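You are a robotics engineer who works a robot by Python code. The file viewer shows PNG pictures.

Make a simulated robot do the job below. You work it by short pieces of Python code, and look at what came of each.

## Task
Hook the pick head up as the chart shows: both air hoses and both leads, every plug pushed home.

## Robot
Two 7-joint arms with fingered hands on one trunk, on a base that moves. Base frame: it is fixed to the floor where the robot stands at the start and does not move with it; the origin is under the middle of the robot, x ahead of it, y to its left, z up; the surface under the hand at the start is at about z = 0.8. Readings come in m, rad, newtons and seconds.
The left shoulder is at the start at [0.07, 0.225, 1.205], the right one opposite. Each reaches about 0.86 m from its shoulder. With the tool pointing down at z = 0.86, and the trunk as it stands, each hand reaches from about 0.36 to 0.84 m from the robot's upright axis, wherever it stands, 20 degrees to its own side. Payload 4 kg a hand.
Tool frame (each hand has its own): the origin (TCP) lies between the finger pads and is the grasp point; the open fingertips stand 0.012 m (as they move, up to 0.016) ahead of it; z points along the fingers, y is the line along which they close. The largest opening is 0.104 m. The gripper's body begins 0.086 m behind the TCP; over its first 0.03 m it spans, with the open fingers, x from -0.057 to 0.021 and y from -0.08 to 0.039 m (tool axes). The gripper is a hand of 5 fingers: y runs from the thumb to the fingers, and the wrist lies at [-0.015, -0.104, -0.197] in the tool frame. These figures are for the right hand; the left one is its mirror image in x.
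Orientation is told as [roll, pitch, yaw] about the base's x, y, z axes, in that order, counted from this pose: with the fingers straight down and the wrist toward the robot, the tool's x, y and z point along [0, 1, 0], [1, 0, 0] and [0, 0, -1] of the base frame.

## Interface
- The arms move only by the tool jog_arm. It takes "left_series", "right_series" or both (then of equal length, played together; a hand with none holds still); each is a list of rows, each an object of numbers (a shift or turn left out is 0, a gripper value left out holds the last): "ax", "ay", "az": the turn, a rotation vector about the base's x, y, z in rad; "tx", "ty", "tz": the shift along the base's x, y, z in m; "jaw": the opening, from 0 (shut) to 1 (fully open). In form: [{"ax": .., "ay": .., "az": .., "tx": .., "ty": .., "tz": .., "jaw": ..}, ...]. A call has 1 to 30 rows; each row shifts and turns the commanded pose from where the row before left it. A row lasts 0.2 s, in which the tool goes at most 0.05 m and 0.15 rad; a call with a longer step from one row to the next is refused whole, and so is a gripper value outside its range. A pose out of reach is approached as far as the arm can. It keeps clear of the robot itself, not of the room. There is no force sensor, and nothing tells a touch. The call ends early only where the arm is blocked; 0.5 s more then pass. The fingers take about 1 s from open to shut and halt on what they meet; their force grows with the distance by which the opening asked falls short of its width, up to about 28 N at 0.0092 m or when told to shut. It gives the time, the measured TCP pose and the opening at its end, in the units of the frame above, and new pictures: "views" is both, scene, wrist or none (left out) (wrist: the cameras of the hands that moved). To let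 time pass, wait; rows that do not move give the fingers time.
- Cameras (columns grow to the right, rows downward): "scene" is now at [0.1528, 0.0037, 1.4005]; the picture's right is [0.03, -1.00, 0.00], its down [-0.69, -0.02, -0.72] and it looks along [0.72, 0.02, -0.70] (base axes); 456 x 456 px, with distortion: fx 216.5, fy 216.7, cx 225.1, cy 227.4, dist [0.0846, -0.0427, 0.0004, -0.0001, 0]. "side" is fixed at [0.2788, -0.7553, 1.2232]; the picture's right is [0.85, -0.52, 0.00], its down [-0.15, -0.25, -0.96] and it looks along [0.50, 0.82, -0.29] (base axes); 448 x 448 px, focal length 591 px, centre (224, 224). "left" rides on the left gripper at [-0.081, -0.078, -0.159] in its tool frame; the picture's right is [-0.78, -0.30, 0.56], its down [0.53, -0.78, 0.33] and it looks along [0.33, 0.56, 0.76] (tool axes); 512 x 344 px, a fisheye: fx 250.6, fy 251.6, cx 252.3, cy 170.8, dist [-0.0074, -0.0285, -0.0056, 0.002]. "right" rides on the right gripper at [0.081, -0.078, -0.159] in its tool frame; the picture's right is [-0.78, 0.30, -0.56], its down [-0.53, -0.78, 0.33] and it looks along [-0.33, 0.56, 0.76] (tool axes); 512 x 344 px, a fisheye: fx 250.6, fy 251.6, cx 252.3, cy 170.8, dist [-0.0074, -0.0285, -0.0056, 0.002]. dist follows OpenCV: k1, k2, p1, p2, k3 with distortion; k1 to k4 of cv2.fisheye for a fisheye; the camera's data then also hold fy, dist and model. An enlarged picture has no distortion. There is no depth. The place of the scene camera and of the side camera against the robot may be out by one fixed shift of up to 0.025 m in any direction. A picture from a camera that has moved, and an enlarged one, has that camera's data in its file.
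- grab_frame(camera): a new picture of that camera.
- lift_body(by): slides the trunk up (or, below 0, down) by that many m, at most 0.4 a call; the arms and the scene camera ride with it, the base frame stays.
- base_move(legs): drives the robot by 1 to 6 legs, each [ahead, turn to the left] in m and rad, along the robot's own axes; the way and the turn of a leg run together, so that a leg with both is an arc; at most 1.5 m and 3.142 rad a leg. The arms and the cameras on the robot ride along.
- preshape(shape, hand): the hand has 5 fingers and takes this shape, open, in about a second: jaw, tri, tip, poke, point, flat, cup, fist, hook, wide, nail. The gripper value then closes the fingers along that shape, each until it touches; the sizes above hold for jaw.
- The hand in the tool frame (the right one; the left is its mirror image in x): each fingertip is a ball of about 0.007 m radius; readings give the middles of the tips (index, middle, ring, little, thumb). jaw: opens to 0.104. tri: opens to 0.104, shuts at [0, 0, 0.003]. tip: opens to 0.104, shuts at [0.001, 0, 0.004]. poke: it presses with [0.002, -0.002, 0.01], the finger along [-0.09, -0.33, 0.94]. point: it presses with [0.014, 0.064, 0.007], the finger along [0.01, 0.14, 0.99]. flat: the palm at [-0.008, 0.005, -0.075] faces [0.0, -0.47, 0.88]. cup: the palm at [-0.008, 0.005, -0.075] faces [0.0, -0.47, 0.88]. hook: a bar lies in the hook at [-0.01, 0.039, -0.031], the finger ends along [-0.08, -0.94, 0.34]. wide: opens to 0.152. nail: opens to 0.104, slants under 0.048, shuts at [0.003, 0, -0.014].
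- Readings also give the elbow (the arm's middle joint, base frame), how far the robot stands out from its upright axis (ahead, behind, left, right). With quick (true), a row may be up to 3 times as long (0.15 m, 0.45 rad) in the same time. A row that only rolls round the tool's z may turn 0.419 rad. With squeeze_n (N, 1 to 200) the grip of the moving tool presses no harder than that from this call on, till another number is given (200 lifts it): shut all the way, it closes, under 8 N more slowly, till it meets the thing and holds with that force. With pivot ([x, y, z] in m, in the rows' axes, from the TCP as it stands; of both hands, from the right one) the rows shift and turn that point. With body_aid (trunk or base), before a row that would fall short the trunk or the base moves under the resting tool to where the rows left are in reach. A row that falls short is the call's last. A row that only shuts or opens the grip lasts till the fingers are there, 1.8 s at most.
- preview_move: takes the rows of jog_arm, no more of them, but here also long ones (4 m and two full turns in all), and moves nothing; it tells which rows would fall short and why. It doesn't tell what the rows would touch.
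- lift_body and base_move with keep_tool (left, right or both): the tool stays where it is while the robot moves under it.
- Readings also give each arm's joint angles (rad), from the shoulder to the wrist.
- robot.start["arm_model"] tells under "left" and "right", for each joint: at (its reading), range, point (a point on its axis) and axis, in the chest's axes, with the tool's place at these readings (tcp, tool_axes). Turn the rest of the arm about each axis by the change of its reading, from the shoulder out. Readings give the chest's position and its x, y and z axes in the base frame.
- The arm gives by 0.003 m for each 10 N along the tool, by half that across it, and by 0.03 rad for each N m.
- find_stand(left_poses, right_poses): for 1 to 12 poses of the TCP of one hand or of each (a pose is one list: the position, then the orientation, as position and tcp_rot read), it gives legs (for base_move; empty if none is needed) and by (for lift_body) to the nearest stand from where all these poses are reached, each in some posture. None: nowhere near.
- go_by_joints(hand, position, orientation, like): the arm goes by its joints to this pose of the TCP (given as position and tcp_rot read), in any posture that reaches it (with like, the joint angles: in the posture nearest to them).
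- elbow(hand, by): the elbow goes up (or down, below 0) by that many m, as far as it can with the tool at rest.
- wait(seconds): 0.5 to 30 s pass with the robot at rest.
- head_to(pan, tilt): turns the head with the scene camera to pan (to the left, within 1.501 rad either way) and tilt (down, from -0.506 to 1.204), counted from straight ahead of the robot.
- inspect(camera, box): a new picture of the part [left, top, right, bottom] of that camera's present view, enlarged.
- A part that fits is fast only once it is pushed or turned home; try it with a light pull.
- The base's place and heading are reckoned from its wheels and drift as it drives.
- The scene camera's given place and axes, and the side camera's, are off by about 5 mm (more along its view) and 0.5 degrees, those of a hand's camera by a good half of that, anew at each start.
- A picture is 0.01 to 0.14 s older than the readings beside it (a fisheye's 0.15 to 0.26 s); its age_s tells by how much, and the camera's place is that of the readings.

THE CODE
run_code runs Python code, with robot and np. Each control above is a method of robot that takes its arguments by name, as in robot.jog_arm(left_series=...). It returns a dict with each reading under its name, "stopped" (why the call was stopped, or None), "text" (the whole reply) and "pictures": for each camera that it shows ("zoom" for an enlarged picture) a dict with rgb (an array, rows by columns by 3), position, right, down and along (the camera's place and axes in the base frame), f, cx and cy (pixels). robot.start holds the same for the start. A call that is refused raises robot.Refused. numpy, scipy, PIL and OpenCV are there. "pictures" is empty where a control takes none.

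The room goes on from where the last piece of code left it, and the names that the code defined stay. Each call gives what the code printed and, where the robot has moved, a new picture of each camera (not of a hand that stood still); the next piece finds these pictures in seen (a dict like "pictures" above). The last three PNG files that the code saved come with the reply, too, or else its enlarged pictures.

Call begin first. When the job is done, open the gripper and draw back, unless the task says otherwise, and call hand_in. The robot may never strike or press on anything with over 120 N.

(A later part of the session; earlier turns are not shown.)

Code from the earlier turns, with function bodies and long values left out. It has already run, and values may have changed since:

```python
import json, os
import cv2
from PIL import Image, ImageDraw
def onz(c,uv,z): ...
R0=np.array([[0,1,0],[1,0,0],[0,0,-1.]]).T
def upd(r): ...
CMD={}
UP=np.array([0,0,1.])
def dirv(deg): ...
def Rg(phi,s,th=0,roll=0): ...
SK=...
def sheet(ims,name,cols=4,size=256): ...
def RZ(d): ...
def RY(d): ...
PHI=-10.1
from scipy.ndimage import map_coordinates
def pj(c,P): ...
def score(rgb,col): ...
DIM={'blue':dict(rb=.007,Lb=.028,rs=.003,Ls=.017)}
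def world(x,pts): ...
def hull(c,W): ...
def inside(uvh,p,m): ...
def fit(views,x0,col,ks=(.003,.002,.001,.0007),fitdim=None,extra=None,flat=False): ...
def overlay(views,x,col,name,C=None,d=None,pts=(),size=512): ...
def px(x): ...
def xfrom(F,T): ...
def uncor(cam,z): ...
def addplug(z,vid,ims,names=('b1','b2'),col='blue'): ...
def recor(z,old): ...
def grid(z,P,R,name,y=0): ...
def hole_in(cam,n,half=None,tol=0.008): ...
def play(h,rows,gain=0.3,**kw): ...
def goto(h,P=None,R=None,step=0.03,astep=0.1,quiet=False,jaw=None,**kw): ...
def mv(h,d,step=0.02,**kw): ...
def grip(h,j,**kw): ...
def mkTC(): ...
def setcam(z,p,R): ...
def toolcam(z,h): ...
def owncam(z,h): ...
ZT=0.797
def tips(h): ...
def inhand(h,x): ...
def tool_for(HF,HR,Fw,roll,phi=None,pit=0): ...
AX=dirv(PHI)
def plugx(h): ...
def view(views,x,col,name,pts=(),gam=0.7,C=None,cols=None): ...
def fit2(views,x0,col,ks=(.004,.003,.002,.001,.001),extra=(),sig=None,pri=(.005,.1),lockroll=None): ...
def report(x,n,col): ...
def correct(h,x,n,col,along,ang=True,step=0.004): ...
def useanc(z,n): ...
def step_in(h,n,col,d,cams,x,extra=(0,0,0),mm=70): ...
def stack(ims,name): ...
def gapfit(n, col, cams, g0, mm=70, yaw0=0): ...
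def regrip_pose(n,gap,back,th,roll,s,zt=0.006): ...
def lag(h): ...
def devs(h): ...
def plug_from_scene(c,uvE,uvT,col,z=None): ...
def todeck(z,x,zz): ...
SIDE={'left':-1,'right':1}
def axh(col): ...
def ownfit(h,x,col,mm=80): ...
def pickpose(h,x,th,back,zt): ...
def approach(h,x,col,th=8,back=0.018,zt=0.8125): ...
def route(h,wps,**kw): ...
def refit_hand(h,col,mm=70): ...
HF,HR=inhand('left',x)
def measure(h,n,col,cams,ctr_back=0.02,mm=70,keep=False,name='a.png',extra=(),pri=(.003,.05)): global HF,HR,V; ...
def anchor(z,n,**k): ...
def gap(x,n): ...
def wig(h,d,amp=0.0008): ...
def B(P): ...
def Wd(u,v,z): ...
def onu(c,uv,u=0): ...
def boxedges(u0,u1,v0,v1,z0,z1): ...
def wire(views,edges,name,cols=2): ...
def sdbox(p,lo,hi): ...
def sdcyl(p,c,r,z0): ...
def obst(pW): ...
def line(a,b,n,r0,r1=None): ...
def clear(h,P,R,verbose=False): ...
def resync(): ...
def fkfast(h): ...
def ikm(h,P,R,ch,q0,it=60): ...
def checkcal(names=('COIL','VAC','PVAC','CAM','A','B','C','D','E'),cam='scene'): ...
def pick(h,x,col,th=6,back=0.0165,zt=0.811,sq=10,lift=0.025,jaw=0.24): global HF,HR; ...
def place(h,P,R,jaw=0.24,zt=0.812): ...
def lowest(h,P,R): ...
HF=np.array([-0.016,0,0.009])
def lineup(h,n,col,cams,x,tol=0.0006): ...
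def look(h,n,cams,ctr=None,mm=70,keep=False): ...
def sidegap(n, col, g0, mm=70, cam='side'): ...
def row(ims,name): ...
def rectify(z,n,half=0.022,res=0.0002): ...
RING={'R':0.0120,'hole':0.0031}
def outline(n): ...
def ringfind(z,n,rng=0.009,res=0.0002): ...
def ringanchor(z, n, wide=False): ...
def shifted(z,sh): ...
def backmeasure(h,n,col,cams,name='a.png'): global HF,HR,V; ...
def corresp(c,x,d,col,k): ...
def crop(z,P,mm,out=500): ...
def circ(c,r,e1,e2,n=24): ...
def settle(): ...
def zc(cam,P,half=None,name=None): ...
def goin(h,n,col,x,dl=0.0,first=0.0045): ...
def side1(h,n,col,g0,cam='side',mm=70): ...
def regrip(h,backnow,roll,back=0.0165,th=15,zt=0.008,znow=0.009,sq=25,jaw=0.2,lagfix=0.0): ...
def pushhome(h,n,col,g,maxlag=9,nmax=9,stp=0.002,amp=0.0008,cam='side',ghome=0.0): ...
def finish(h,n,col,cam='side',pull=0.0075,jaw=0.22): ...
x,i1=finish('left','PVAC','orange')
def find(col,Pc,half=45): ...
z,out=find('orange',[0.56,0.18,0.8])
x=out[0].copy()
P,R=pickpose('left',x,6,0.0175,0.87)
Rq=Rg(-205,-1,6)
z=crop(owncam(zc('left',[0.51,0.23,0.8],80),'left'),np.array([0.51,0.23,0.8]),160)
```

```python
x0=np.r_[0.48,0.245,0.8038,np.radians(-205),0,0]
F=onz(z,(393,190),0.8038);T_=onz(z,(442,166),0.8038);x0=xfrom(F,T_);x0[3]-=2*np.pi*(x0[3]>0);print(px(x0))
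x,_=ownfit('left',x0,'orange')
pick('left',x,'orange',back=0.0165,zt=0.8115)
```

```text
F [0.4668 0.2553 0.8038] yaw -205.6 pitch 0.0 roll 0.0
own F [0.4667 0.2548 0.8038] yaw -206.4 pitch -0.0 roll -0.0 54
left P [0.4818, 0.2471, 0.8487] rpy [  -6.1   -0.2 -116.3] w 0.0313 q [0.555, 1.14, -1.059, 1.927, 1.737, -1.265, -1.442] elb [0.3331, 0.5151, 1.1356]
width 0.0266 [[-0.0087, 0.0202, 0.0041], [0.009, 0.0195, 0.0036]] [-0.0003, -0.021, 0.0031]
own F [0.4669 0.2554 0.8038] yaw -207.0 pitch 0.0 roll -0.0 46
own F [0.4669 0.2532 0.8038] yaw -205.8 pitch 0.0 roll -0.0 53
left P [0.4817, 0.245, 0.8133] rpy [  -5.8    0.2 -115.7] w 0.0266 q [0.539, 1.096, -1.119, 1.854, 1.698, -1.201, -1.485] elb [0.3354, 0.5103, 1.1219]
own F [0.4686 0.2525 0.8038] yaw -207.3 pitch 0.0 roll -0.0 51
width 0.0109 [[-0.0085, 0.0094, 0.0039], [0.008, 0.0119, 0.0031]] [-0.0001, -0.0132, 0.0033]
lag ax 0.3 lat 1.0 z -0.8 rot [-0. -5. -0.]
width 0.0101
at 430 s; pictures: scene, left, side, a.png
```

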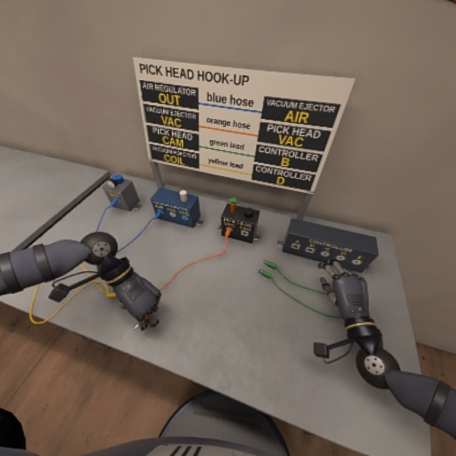

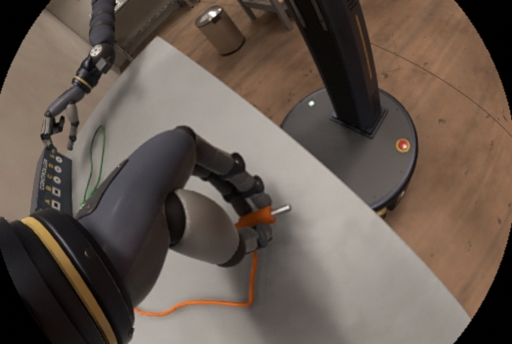

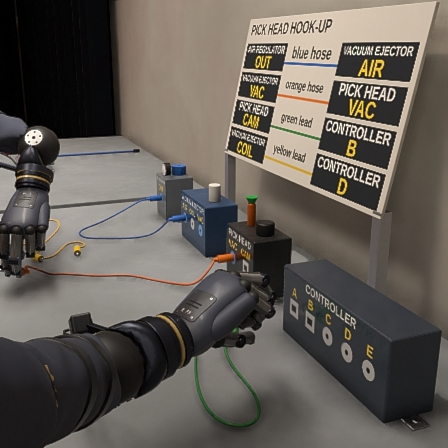

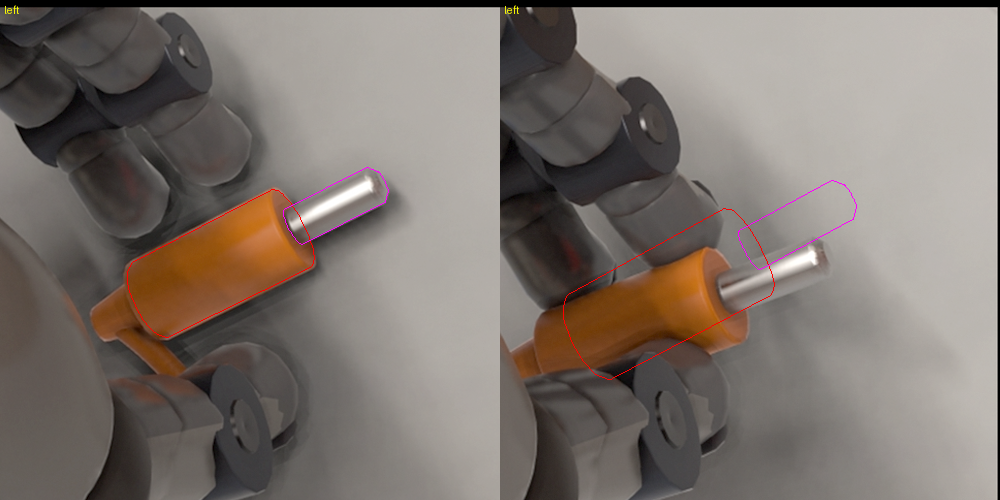

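```python
Rq=Rg(-95,-1,6)
route('left',[([0.56,0.24,0.85],Rg(-160,-1,6)),([0.66,0.29,0.85],Rq),([0.665,0.30,0.835],Rq),([0.655,0.19,0.83],Rq)],step=0.02)
place('left',np.array([0.655,0.19,0]),Rq,jaw=0.28,zt=0.8135)
pc=np.array([0.655,0.19,0.8]);z=crop(owncam(zc('left',pc,80),'left'),pc,160)
x,_=ownfit('left',np.r_[0.654,0.179,0.8038,np.radians(-97),0,0],'orange')
view([z],x,'orange','a.png')
```

```text
left P [0.6544, 0.1895, 0.8309] rpy [-6.1  0.2 -5. ] w 0.0097 q [0.377, 0.841, -0.871, 1.962, 0.384, -1.028, 0.935] elb [0.3372, 0.4581, 1.0483]
left P [0.6542, 0.1897, 0.8246] rpy [-6.2  0.2 -5. ] w 0.0097 q [0.37, 0.838, -0.873, 1.95, 0.379, -1.016, 0.935] elb [0.3395, 0.4584, 1.0504]
own F [0.6478 0.1793 0.8038] yaw -109.3 pitch 0.0 roll -0.0 45
at 442 s; pictures: scene, left, side, a.png
```

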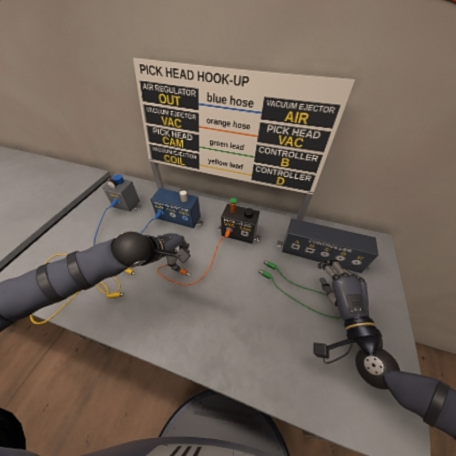

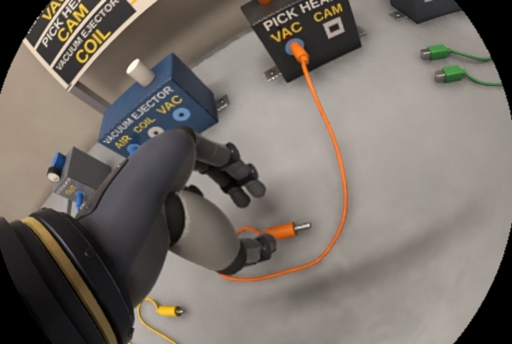

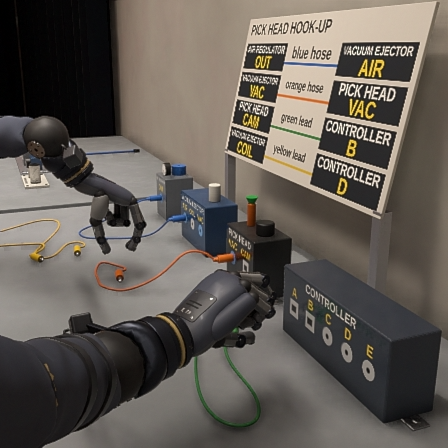

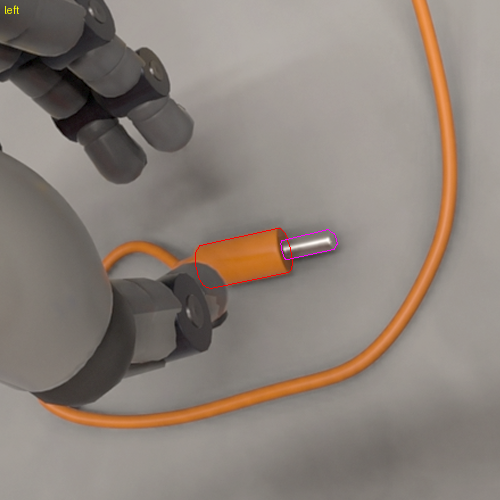

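```python
pick('left',x,'orange',back=0.017,zt=0.8115)
i0=Image.open('a.png').copy()
def handfit(h,col):
    global HF,HR
    x0=plugx(h);z=crop(owncam(zc(h,x0[:3]),h),x0[:3],70);z['anch']=True
    x,VV,C,sh=fit2([z],x0,col,ks=(.004,.003,.002,.001),pri=(.003,.03));P,R=CMD[h]
    o=z['position'];d=x[:3]-o;x[:3]=o+d*(0.009-(o-P)@R[:,2])/(d@R[:,2])
    HF,HR=inhand(h,x);print('in hand',HF,HR[:,0],len(C[0]))
handfit('left','orange')
assert -0.02<HF[0]<-0.013 and abs(HF[1])<0.004
def toback(h,n,roll,via=(),back=0.078):
    Pt,Rt=tool_for(HF,HR,SK[n]-back*AX,roll);clear(h,*tool_for(HF,HR,SK[n]-0.005*AX,roll),True)
    route(h,list(via)+[(Pt+[-0.01,0,0.008],Rt),(Pt,Rt)])
toback('left','VAC',-10,[([0.68,0.22,0.86],Rg(-60,-1,6,-5))])
x=backmeasure('left','VAC','orange',['side','left']);stack([i0,Image.open('a.png').copy()],'a.png')
```

```text
left P [0.6536, 0.196, 0.8513] rpy [ -5.9   0.1 -19.3] w 0.0276 q [0.463, 0.941, -0.913, 1.955, 0.642, -0.89, 0.641] elb [0.3452, 0.4814, 1.0811]
own F [0.6485 0.1803 0.8038] yaw -109.4 pitch 0.0 roll -0.0 48
own F [0.6482 0.1803 0.8038] yaw -109.3 pitch 0.0 roll -0.0 53
left P [0.6543, 0.1968, 0.8141] rpy [ -5.8  -0.1 -19.6] w 0.0277 q [0.422, 0.901, -0.934, 1.864, 0.6, -0.806, 0.613] elb [0.344, 0.4728, 1.0661]
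own F [0.6478 0.1799 0.8038] yaw -108.9 pitch 0.0 roll -0.0 53
width 0.0089 [[-0.009, 0.0117, 0.0038], [0.0088, 0.013, 0.0029]] [0.0001, -0.0109, 0.0035]
lag ax 0.2 lat 0.4 z 0.3 rot [ 4. -3. -4.]
width 0.009
in hand [-0.0172 -0.0016  0.009 ] [-0.9909 -0.0427  0.1277] 39
{'ej': (0.005, 22), 'white': (0.036, 5)}
left P [0.752, 0.2544, 0.8535] rpy [-6.9  9.8 82.2] w 0.0079 q [0.6, 0.38, -0.607, 1.468, 0.129, -1.84, 1.89] elb [0.431, 0.3337, 1.0147]
ring side VAC q 2.54 cam shift ax/lat/z mm [ 0.2 -0.1  0. ]
ring left VAC q 2.47 cam shift ax/lat/z mm [-1.3  3.9  0.6]
tip rel socket mm: along -63.2 left 3.5 up -0.8 | yaw err -1.5 pitch 1.7 roll -9.9 | shoulder gap 79.2
HF [-0.0159  0.0025  0.0094] w 0.0079 n [32, 41] shifts [[0.02, 0.01], [-0.03, -0.01]]
at 455 s; pictures: scene, left, side, a.png
```

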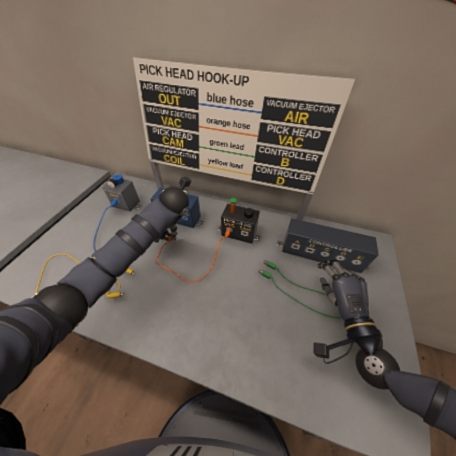

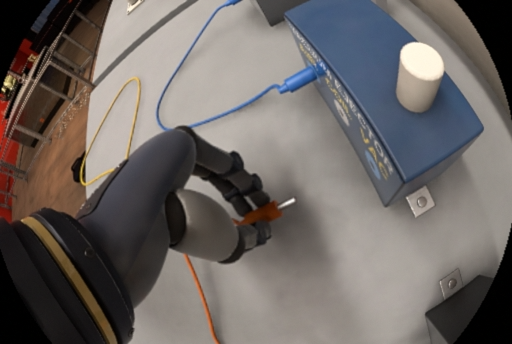

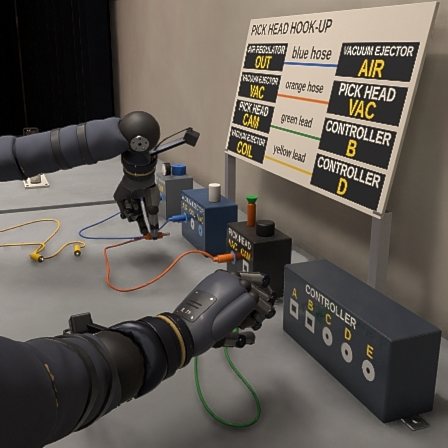

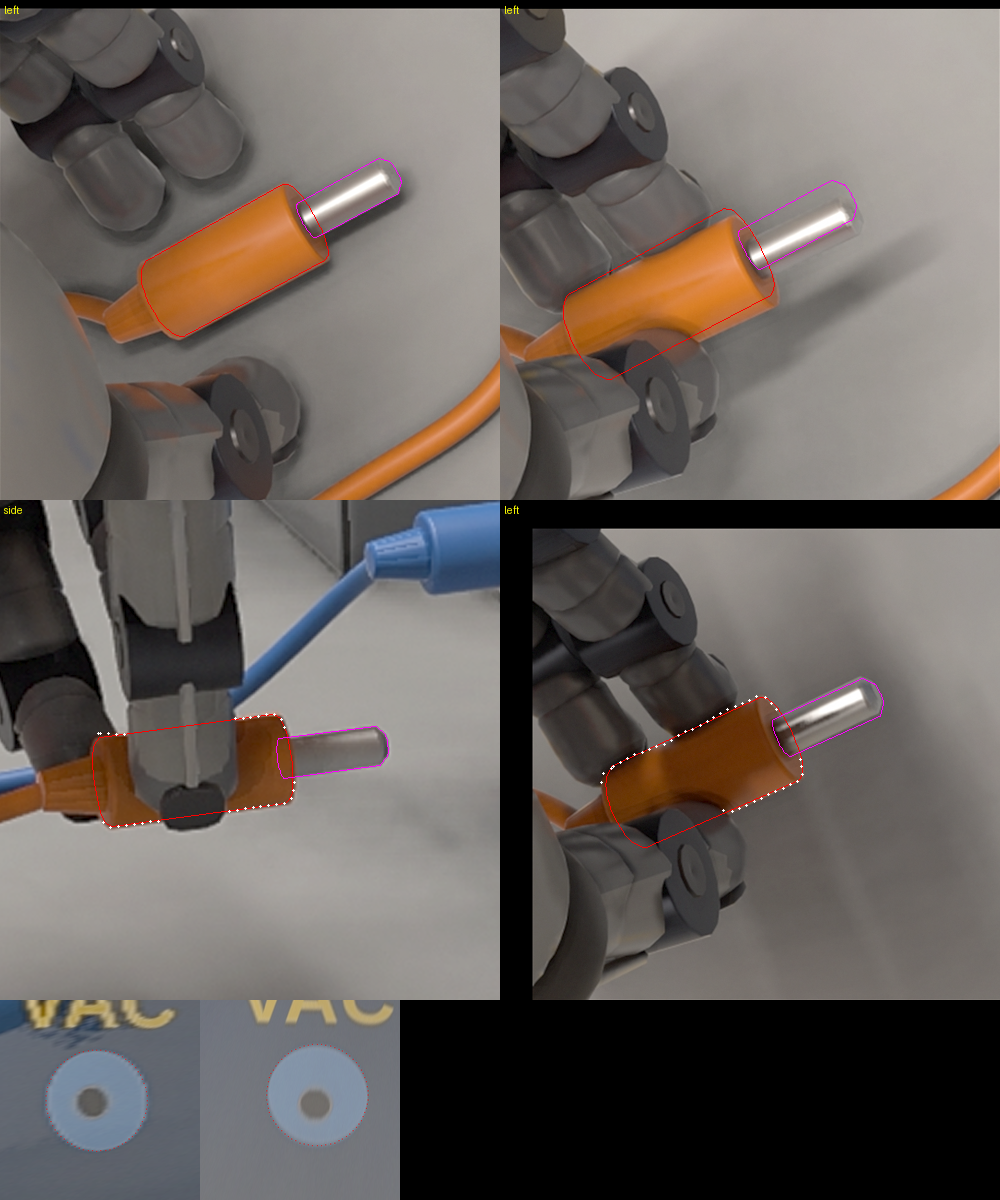

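```python
correct('left',x,'VAC','orange',-0.062)
x=backmeasure('left','VAC','orange',['side','left'])
x,i1=goin('left','VAC','orange',x);g=gap(x,'VAC');ims=[i1]
if g<0.0142:
    wig('left',0.0035,0.0005);wig('left',0.0035,0.0005);print(*devs('left')[:2])
    x,i1=side1('left','VAC','orange',[g-0.006,g-0.003]);ims.append(i1);g=gap(x,'VAC')
row(ims,'a.png')
```

```text
ring side VAC q 2.53 cam shift ax/lat/z mm [ 0.2 -0.1  0. ]
ring left VAC q 2.31 cam shift ax/lat/z mm [-1.5  3.5  0.6]
tip rel socket mm: along -62.0 left -0.4 up 0.0 | yaw err -0.2 pitch 0.1 roll -9.9 | shoulder gap 78.0
HF [-0.0158  0.0021  0.0095] w 0.0079 n [35, 41] shifts [[0.03, 0.02], [-0.03, -0.01]]
  gap 20.6 shoulder up -0.2 pitch 0.2 (n=31)
lag ax 1.6 lat 0.2 z -0.1 rot [ 1. -0. -0.]
  gap 11.9 shoulder up 0.1 pitch -0.6 (n=32)
lag ax 3.1 lat -1.5 z -0.9 rot [-1. -2.  1.]
  gap 5.9 shoulder up 0.1 pitch -0.6 (n=31)
at 464 s; pictures: scene, left, side, a.png
```

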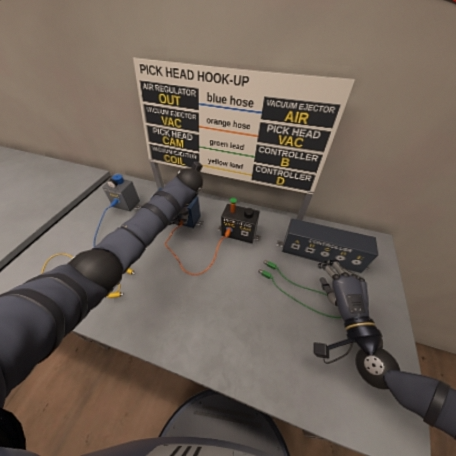

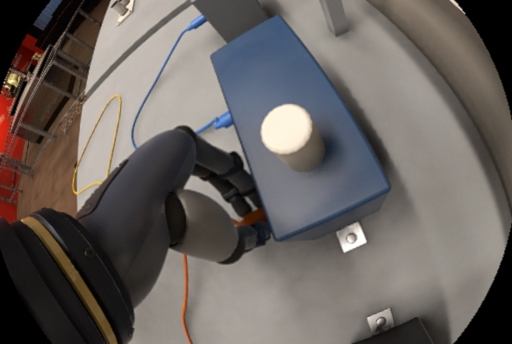

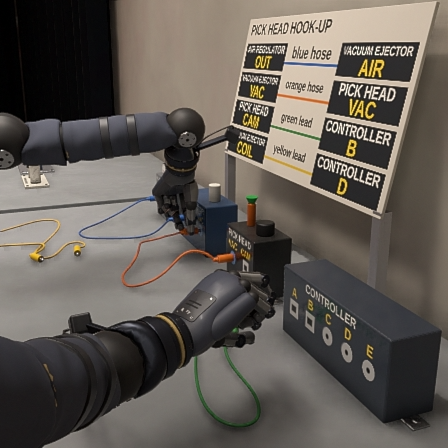

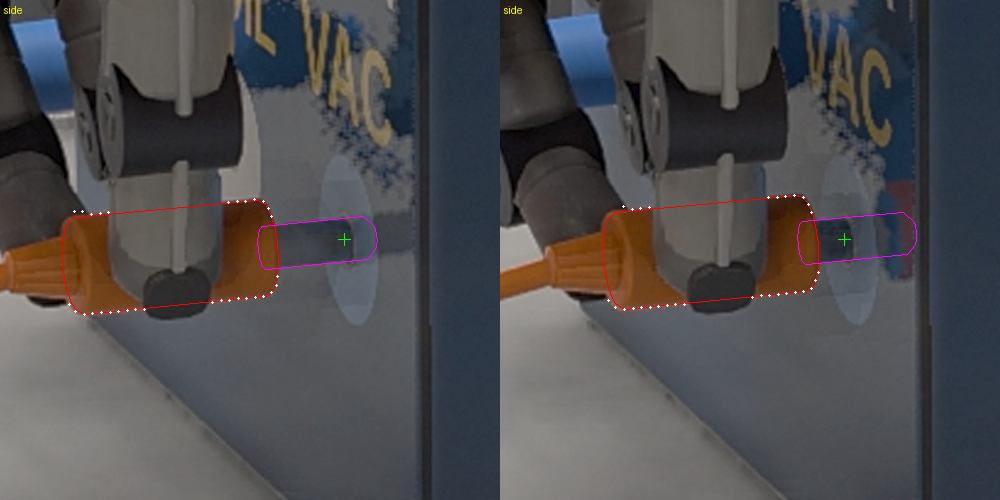

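```python
def regrip(h,backnow,roll,back=0.0168,th=15,zt=0.0045,znow=0.009,sq=22,jaw=0.2,lagfix=0.0):
    mv(h,-lagfix*AX,gain=0,quiet=True)
    P,R=CMD[h];F=P+R@np.array([SIDE[h]*backnow,0,znow])
    upd(robot.jog_arm(**{h+'_series':[{'jaw':jaw},{}]}))
    R1=Rg(PHI,SIDE[h],th,roll);P1=F-back*AX-zt*R1[:,2]-0.0015*UP
    goto(h,P1,R1,step=0.003,astep=0.04,gain=0,quiet=True);grip(h,0.0,squeeze_n=10)
    mv(h,[0,0,0.0015],gain=0,quiet=True);grip(h,0.0,squeeze_n=sq)
regrip('left',0.0162,-10,lagfix=0.002)
x,i0=side1('left','VAC','orange',[g]);g=gap(x,'VAC');ims=[i0]
if abs(np.degrees(x[4]))<2.2:
    g,i1=pushhome('left','VAC','orange',g,ghome=0.0001,nmax=8,maxlag=8.5);ims.append(i1)
row(ims,'a.png')
```

```text
width 0.0108 [[-0.0083, 0.0111, 0.0037], [0.0085, 0.0108, 0.0036]] [-0.0002, -0.0131, 0.0034]
width 0.0079 [[-0.0071, 0.0103, 0.0038], [0.01, 0.01, 0.003]] [0.0015, -0.0123, 0.0025]
  gap 5.8 shoulder up 0.5 pitch -0.8 (n=26)
lag ax 2.2 lat -0.9 z -0.3 rot [-7. -0.  1.]   gap 5.9 shoulder up 0.3 pitch -0.8 (n=24)
lag ax 3.6 lat -0.9 z -0.1 rot [-3.  2.  1.]   gap 5.9 shoulder up 0.4 pitch -0.7 (n=25)
lag ax 5.0 lat -1.5 z 0.2 rot [-3.  4.  3.]   gap 5.4 shoulder up 0.3 pitch -1.4 (n=25)
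lag ax 5.9 lat -1.7 z 1.3 rot [-3.  5.  3.]   gap 5.0 shoulder up 0.2 pitch -0.2 (n=24)
lag ax 7.4 lat -1.2 z -0.0 rot [-2.  8.  4.]   gap 4.1 shoulder up 0.2 pitch -0.1 (n=24)
lag ax 5.4 lat -0.3 z -1.1 rot [-3.  5.  2.]   gap -0.5 shoulder up 0.2 pitch -0.8 (n=26)
at 482 s; pictures: scene, left, side, a.png
```

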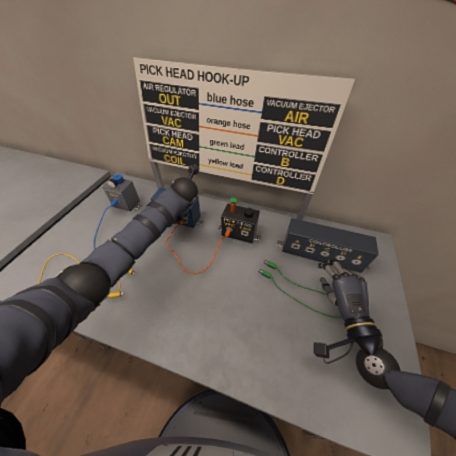

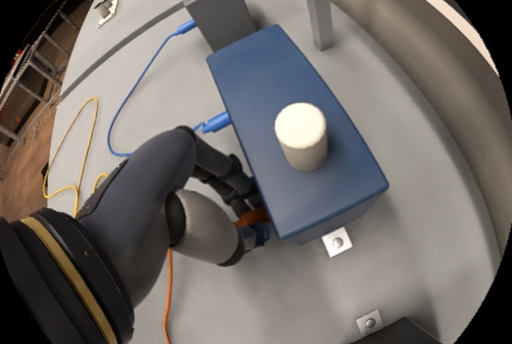

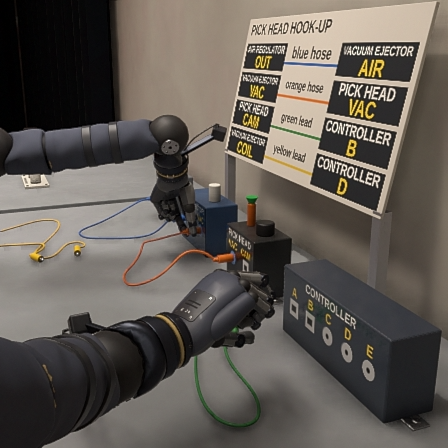

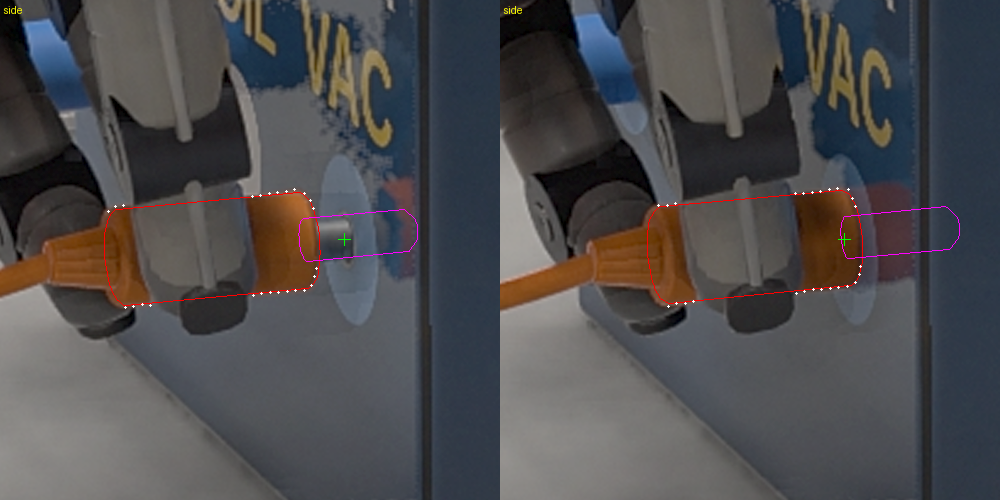

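```python
x,i1=finish('left','VAC','orange',pull=0.009)
route('left',[([0.70,0.30,0.97],Rg(-70,-1,6))])
Pg=np.array([0.70,-0.085,0.803])
va=zc('scene',Pg);vr=zc('right',Pg+[0,0.01,0],50)
rs=[rectify(zc('right',SK[n]),n,0.02,0.00016)[0] for n in('CAM','A','B')]
route('right',[([0.665,-0.2,0.93],RZ(5)@RY(-40)@R0),([0.69,-0.15,0.875],Rg(70,1,6))])
vc=zc('right',Pg,55);vb=zc('side',Pg)
cg=[crop(v,Pg,85) for v in(va,vb,vc,vr)]
view(cg,None,'orange','a.png',pts=[Pg])
sheet([Image.fromarray(r_).point(lambda v:255*(v/255)**0.6) for r_ in rs],'b.png',3,251)
```

```text
gap -0.6 shoulder up 0.2 pitch -0.5 (n=25)
pull lag ax -0.9 lat 0.9 z -1.0 rot [-5. -2. -1.]
  gap -0.7 shoulder up 0.4 pitch -1.2 (n=29)
  gap -0.6 shoulder up 0.3 pitch -0.4 (n=54)
left P [0.6982, 0.3001, 0.9723] rpy [-6.1 -0.2 19.9] w 0.024 q [0.482, 0.951, -0.536, 2.053, 0.574, -1.433, 1.077] elb [0.3519, 0.4855, 1.0935]
right P [0.6904, -0.1496, 0.8751] rpy [  5.9   0.1 -19.9] w 0.0273 q [0.508, 0.56, -0.88, 1.934, 0.166, -1.511, 1.293] elb [0.3905, -0.3917, 1.0178]
at 496 s; pictures: scene, right, left, side, a.png, b.png
```

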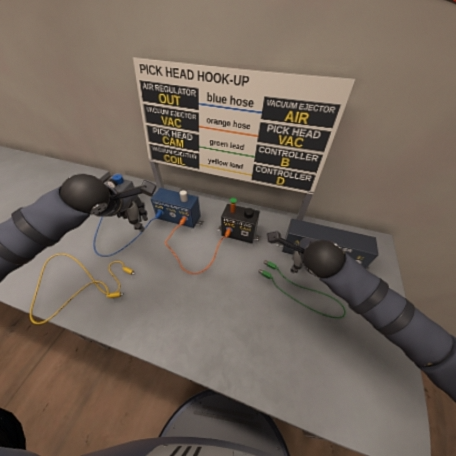

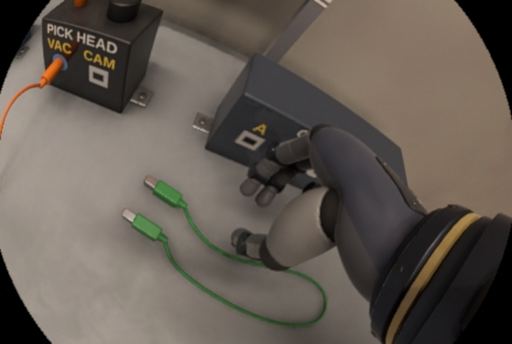

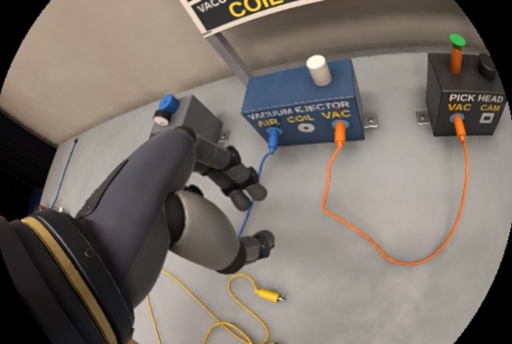

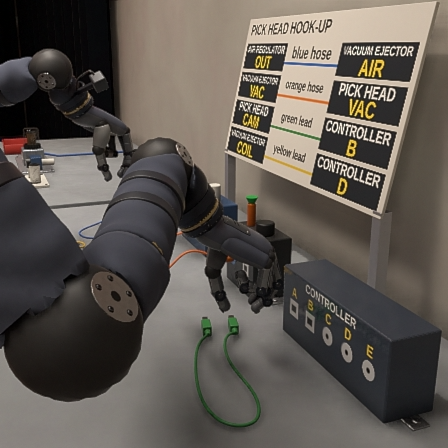

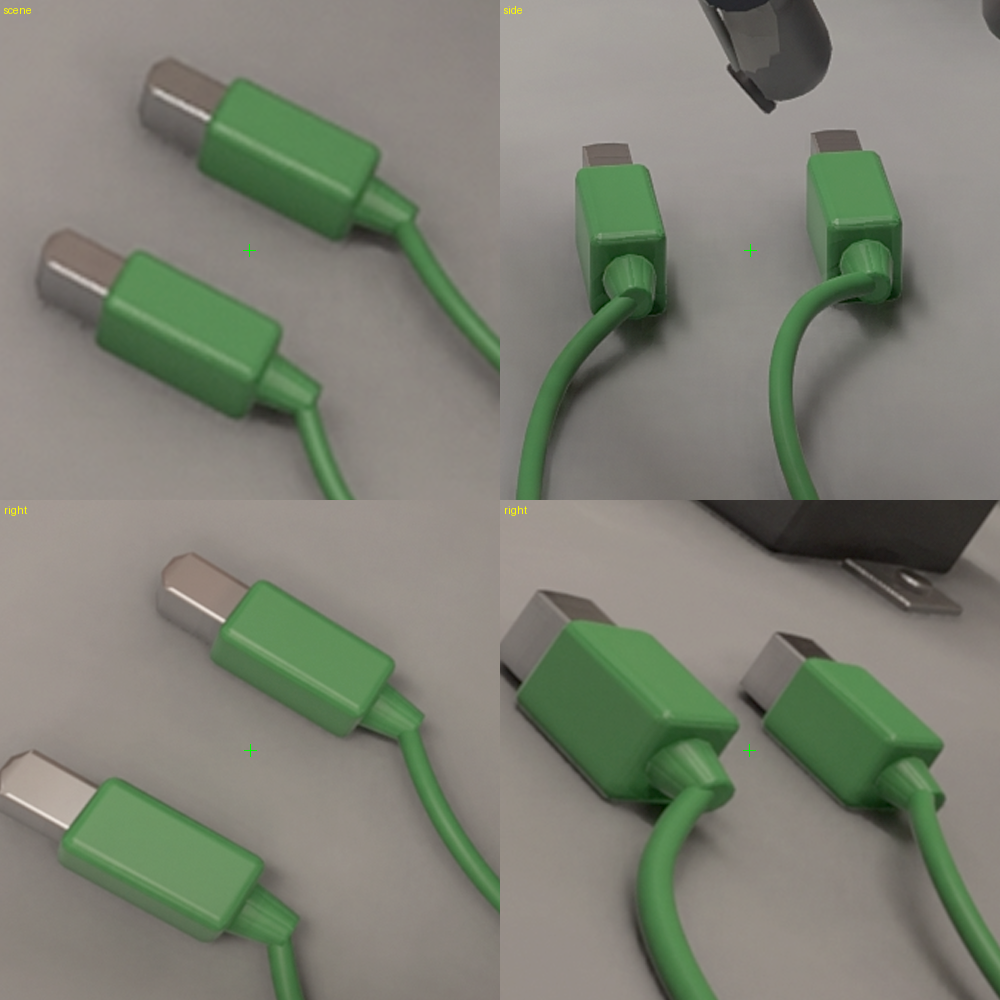

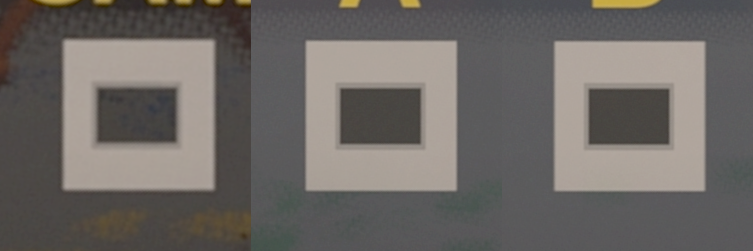

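```python
_score=score
def score(rgb,col): return _score(rgb,'green' if col.startswith('green') else col)
DIM['greenN']=dict(w=.0129,h=.0155,Lb=.027,ws=.0083,hs=.012,Ls=.0125,c=.0015)
RING.update(w=0.0242,h=0.024)
zc_=ZT+0.0078;XG=[]
for Fp,Ep,Fs,Es in[((112,295),(262,372),(606,202),(629,277)),((215,122),(362,196),(843,188),(866,262))]:
    F=onz(cg[0],Fp,zc_);E_=onz(cg[0],Ep,zc_);a=(F-E_)/np.linalg.norm(F-E_);x0=xfrom(F,F+a)
    x,VV,C,sh=fit2([dict(v,anch=False) for v in cg],x0,'greenN',ks=(.003,.002,.001),pri=(.003,.05))
    x,d,C,e=fit(VV,x,'greenN',ks=(.001,.001),fitdim=['w','h','Lb'],flat=True);print(px(x),{k:round(float(v),5) for k,v in d.items()},e,(sh*1e3).round(1).tolist());XG.append(x)
DIM['greenN']=d
view(VV,x,'greenN','a.png',C=C);os.remove('b.png')
```

```text
F [ 0.6866 -0.0624  0.8065] yaw 66.0 pitch -0.0 roll 0.0 {'w': 0.01238, 'h': 0.01531, 'Lb': 0.0269, 'ws': 0.0083, 'hs': 0.012, 'Ls': 0.0125, 'c': 0.0015} 0.061629378218764165 [[-0.1, 0.8], [-0.6, 1.0], [-0.3, 1.6], [0.8, -0.5]]
F [ 0.723  -0.0783  0.8066] yaw 65.8 pitch 0.0 roll 0.0 {'w': 0.0126, 'h': 0.01514, 'Lb': 0.02718, 'ws': 0.0083, 'hs': 0.012, 'Ls': 0.0125, 'c': 0.0015} 0.0886396949384882 [[0.1, 0.5], [-0.3, 1.0], [-0.3, 1.3], [0.6, -0.5]]
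at 496 s; pictures: a.png
```

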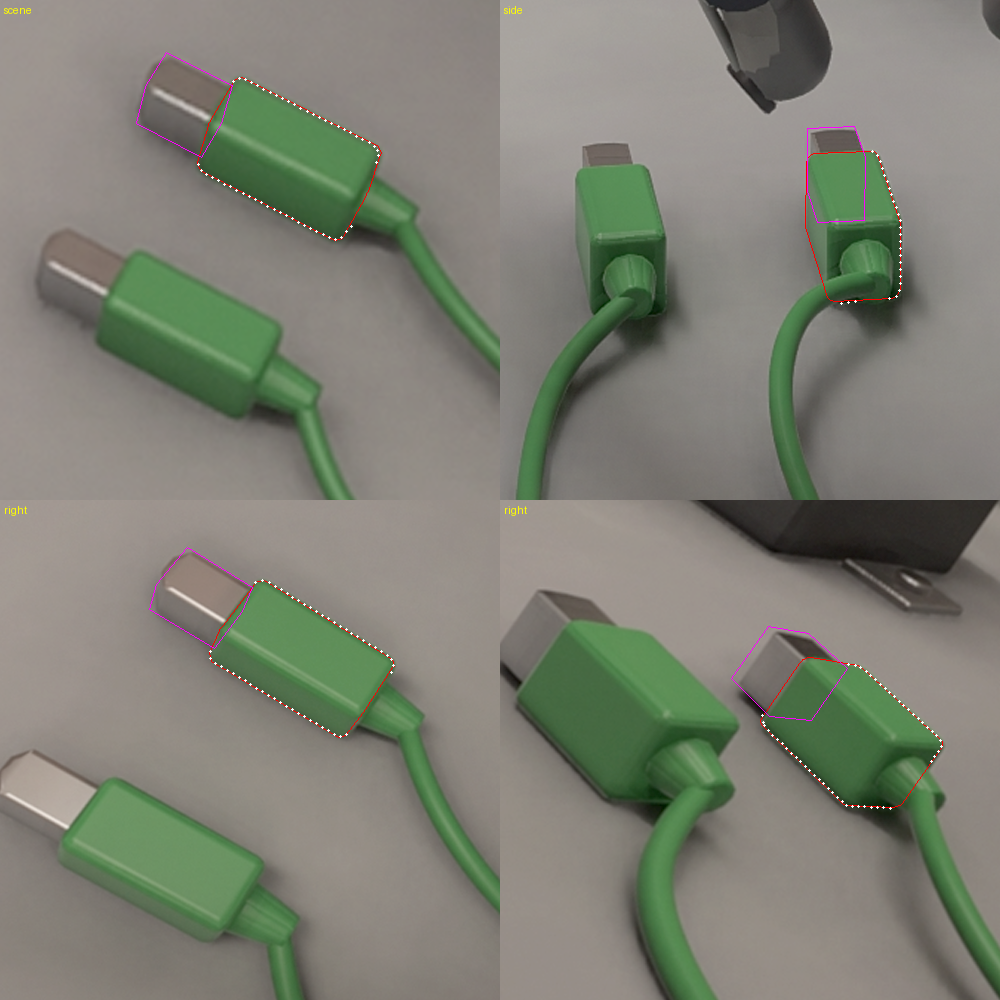

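```python
DIM['greenN'].update(w=.0125,h=.0152,Lb=.027,Ls=.012)
DIM['green']=dict(w=.0152,h=.0125,Lb=.027,ws=.012,hs=.0083,Ls=.012,c=.0015)
mv('right',[0,0,0.03],quiet=True)
r=upd(robot.preshape(shape='poke',hand='right'));print(r['right_fingertips'],r['right_grip_width'])
tipc=np.array(r['right_fingertips'][0])
Rk=Rg(66,1,0);sw=dirv(66+90)
def mid(x): return x[:3]-0.0135*dirv(np.degrees(x[3]))
m=mid(XG[0]);ball=np.r_[(m+0.002*sw)[:2],ZT+0.0152+0.007+0.012]
route('right',[(ball-Rk@tipc+[0,0,0.02],Rk),(ball-Rk@tipc,Rk)],step=0.012)
V=[crop(zc('side',m),m+[0,0,0.01],70),crop(owncam(zc('right',m),'right'),m,70)]
view(V,XG[0],'greenN','a.png',pts=[ball])
```

```text
[[0.0014, 0.0057, 0.005], [-0.0095, -0.0029, -0.041], [-0.0249, -0.0077, -0.0518], [-0.0381, -0.0081, -0.0551], [0.0106, 0.002, -0.0392]] 0.0002
right P [0.6726, -0.0717, 0.8355] rpy [  0.2  -0.2 -23.9] w 0.0002 q [0.534, 0.3, -1.037, 1.754, -0.031, -1.67, 1.396] elb [0.416, -0.3085, 0.9918]
at 501 s; pictures: scene, right, side, a.png
```

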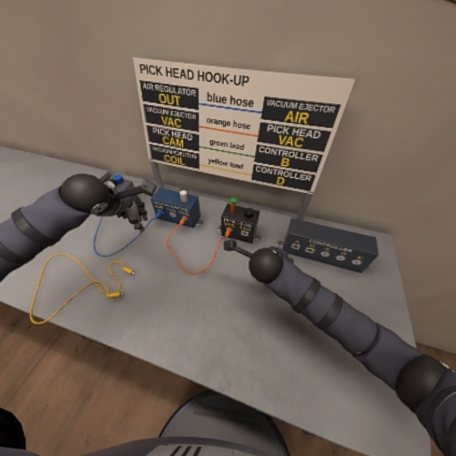

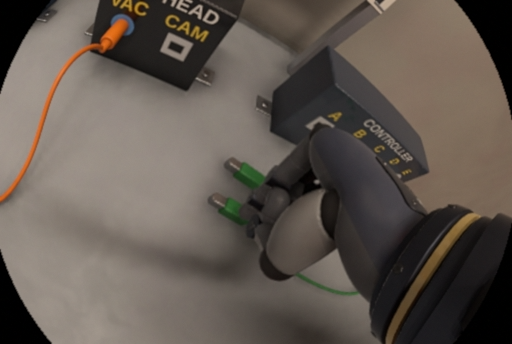

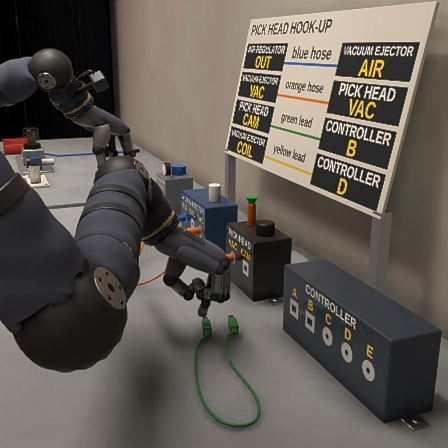

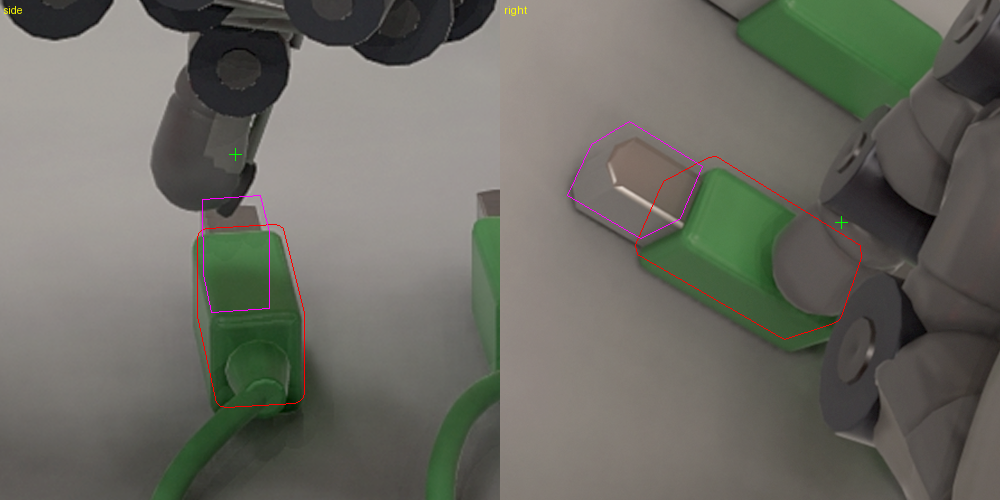

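```python
def sv(m,mm=60): return crop(zc('side',m),m+[0,0,0.008],mm,330)
mv('right',-0.005*sw+[0,0,-0.008],step=0.004,gain=0,quiet=True);V=[sv(m)]
mv('right',[0,0,-0.003],step=0.002,gain=0,quiet=True);V.append(sv(m));print(*devs('right')[:2])
mv('right',0.007*sw+[0,0,0.0005],step=0.002,gain=0,quiet=True);V.append(sv(m));print(*devs('right')[:2])
mv('right',0.008*sw+[0,0,-0.0015],step=0.002,gain=0,quiet=True);V.append(sv(m));print(*devs('right')[:2])
view(V,None,'greenN','a.png',cols=4)
```

```text
lag ax -2.4 lat -0.0 z -1.7 rot [ 3. -5. -1.]
lag ax -0.3 lat -1.3 z -0.5 rot [ 3. -3.  1.]
lag ax -0.2 lat -1.0 z 0.1 rot [ 2. -2.  1.]
at 508 s; pictures: scene, right, side, a.png
```

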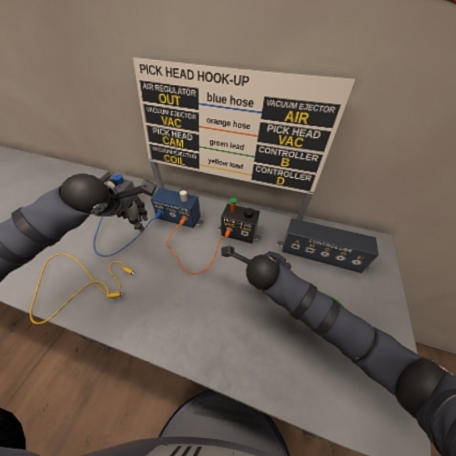

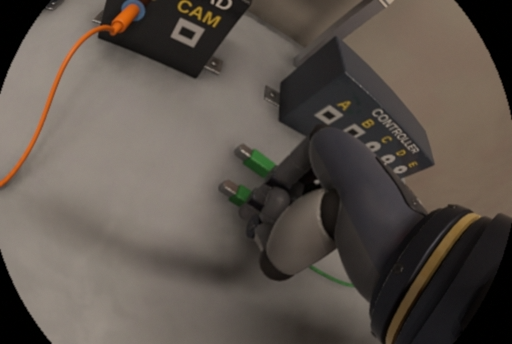

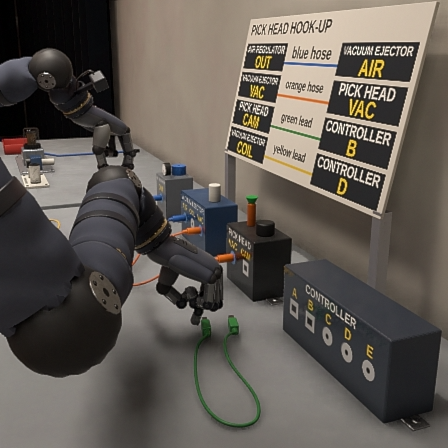

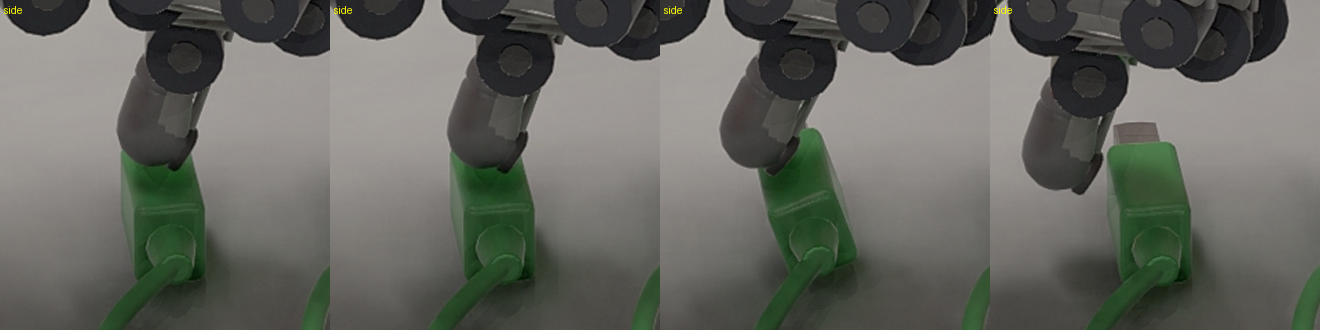

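```python
mv('right',[0,0,0.025],step=0.01,quiet=True)
bt=np.array([0.0014,0.0008,0.0065])   # ball centre in the tool frame, from the picture
Rk=Rg(66,1,0,-32)
ball=np.r_[m[:2],ZT+0.0152+0.007+0.008]
print(lowest('right',ball-Rk@bt,Rk))
route('right',[(ball-Rk@bt+[0,0,0.015],Rk),(ball-Rk@bt,Rk)],step=0.01)
V=[crop(zc('side',m),m+[0,0,0.008],70),crop(zc('side',m+[-0.03,0,0.03],70),m+[-0.03,0,0.03],190)]
view(V,None,'greenN','a.png',pts=[ball,np.r_[m[:2],ZT+0.0152]])
```

```text
0.011145847640496864
right P [0.6765, -0.0748, 0.8314] rpy [  0.1 -32.1 -23.9] w 0.0002 q [0.501, 0.291, -1.363, 1.667, -0.644, -1.679, 1.684] elb [0.4003, -0.303, 0.9807]
at 511 s; pictures: scene, right, side, a.png
```

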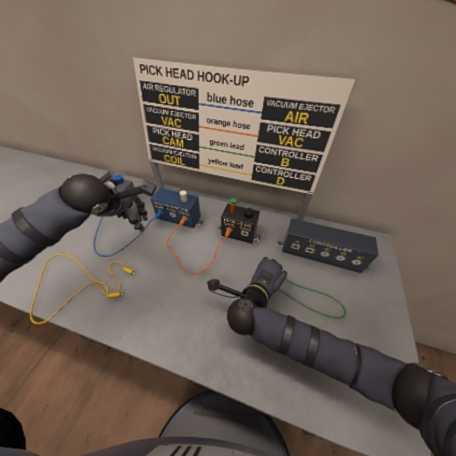

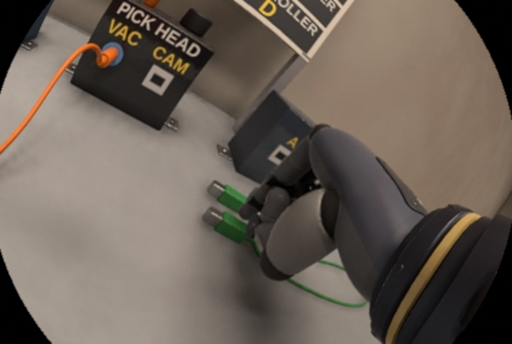

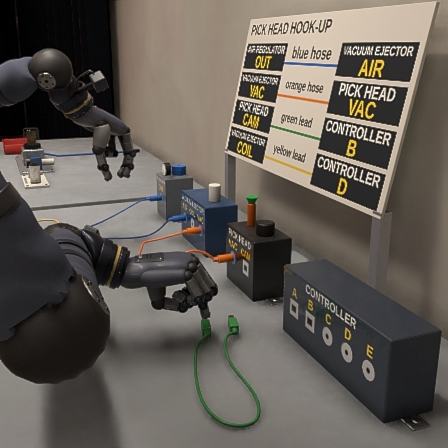

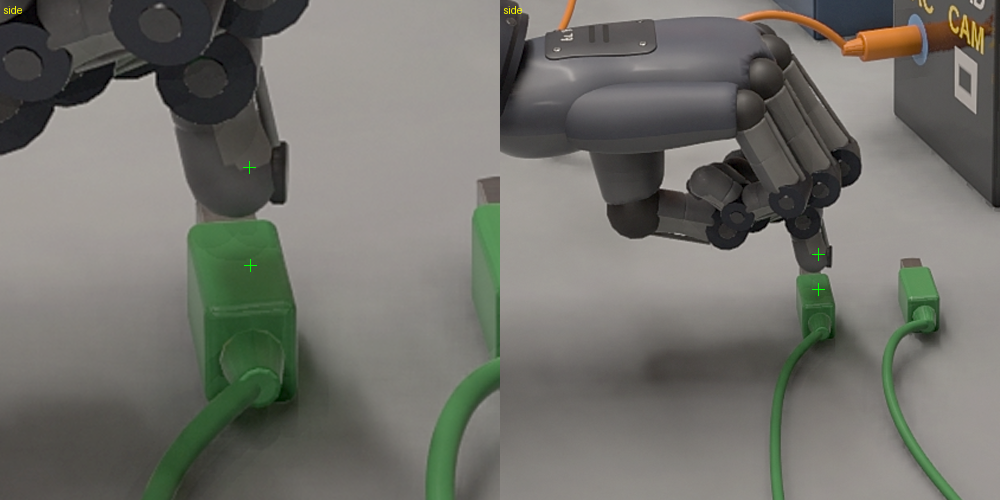

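```python
mv('right',-0.0007*sw+[0,0,-0.0088],step=0.003,gain=0,quiet=True);V=[sv(m)];print(*devs('right')[:2])
mv('right',0.007*sw+[0,0,0.0006],step=0.002,gain=0,quiet=True);V.append(sv(m))
mv('right',0.007*sw+[0,0,-0.0006],step=0.002,gain=0,quiet=True);V.append(sv(m))
mv('right',0.007*sw+[0,0,-0.001],step=0.002,gain=0,quiet=True);V.append(sv(m+0.008*sw))
view(V,None,'greenN','a.png',cols=4)
```

```text
lag ax 0.3 lat -0.6 z -0.7 rot [ 1. -0.  1.]
at 517 s; pictures: scene, right, side, a.png
```

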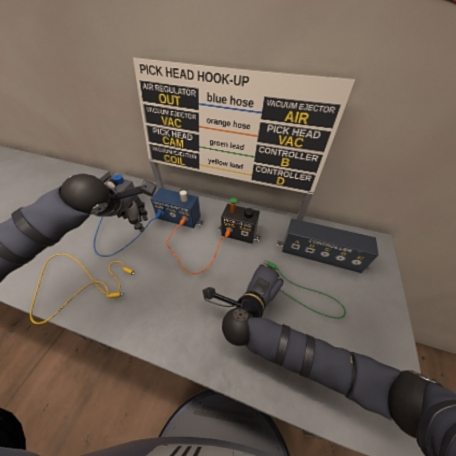

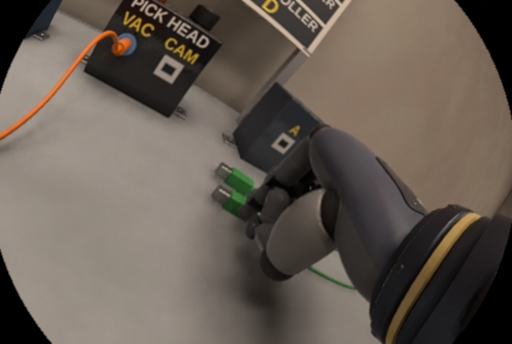

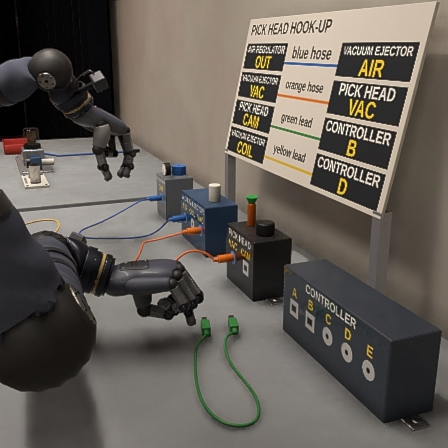

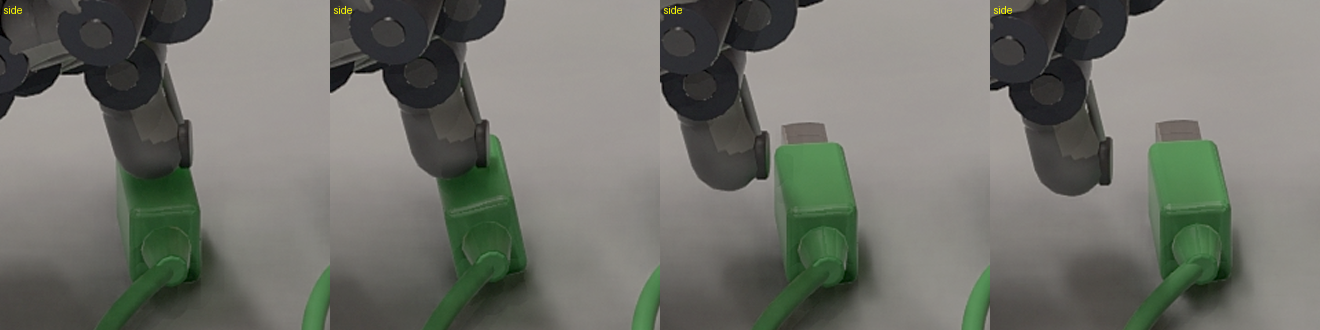

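```python
# ball centre is now 20.3 mm toward me from its start and about 20.5 mm over the bench
mv('right',[0,0,0.012],step=0.006,gain=0,quiet=True)
mv('right',-(0.0213+0.018)*sw,step=0.01,gain=0,quiet=True)
mv('right',[0,0,-0.019],step=0.005,gain=0,quiet=True);V=[sv(m)]
mv('right',0.009*sw+[0,0,0.002],step=0.002,gain=0,quiet=True);V.append(sv(m))
mv('right',0.007*sw+[0,0,0.003],step=0.002,gain=0,quiet=True);V.append(sv(m))
mv('right',0.007*sw+[0,0,0.001],step=0.002,gain=0,quiet=True);V.append(sv(m))
view(V,None,'greenN','a.png',cols=4)
```

```text
at 527 s; pictures: scene, right, side, a.png
```

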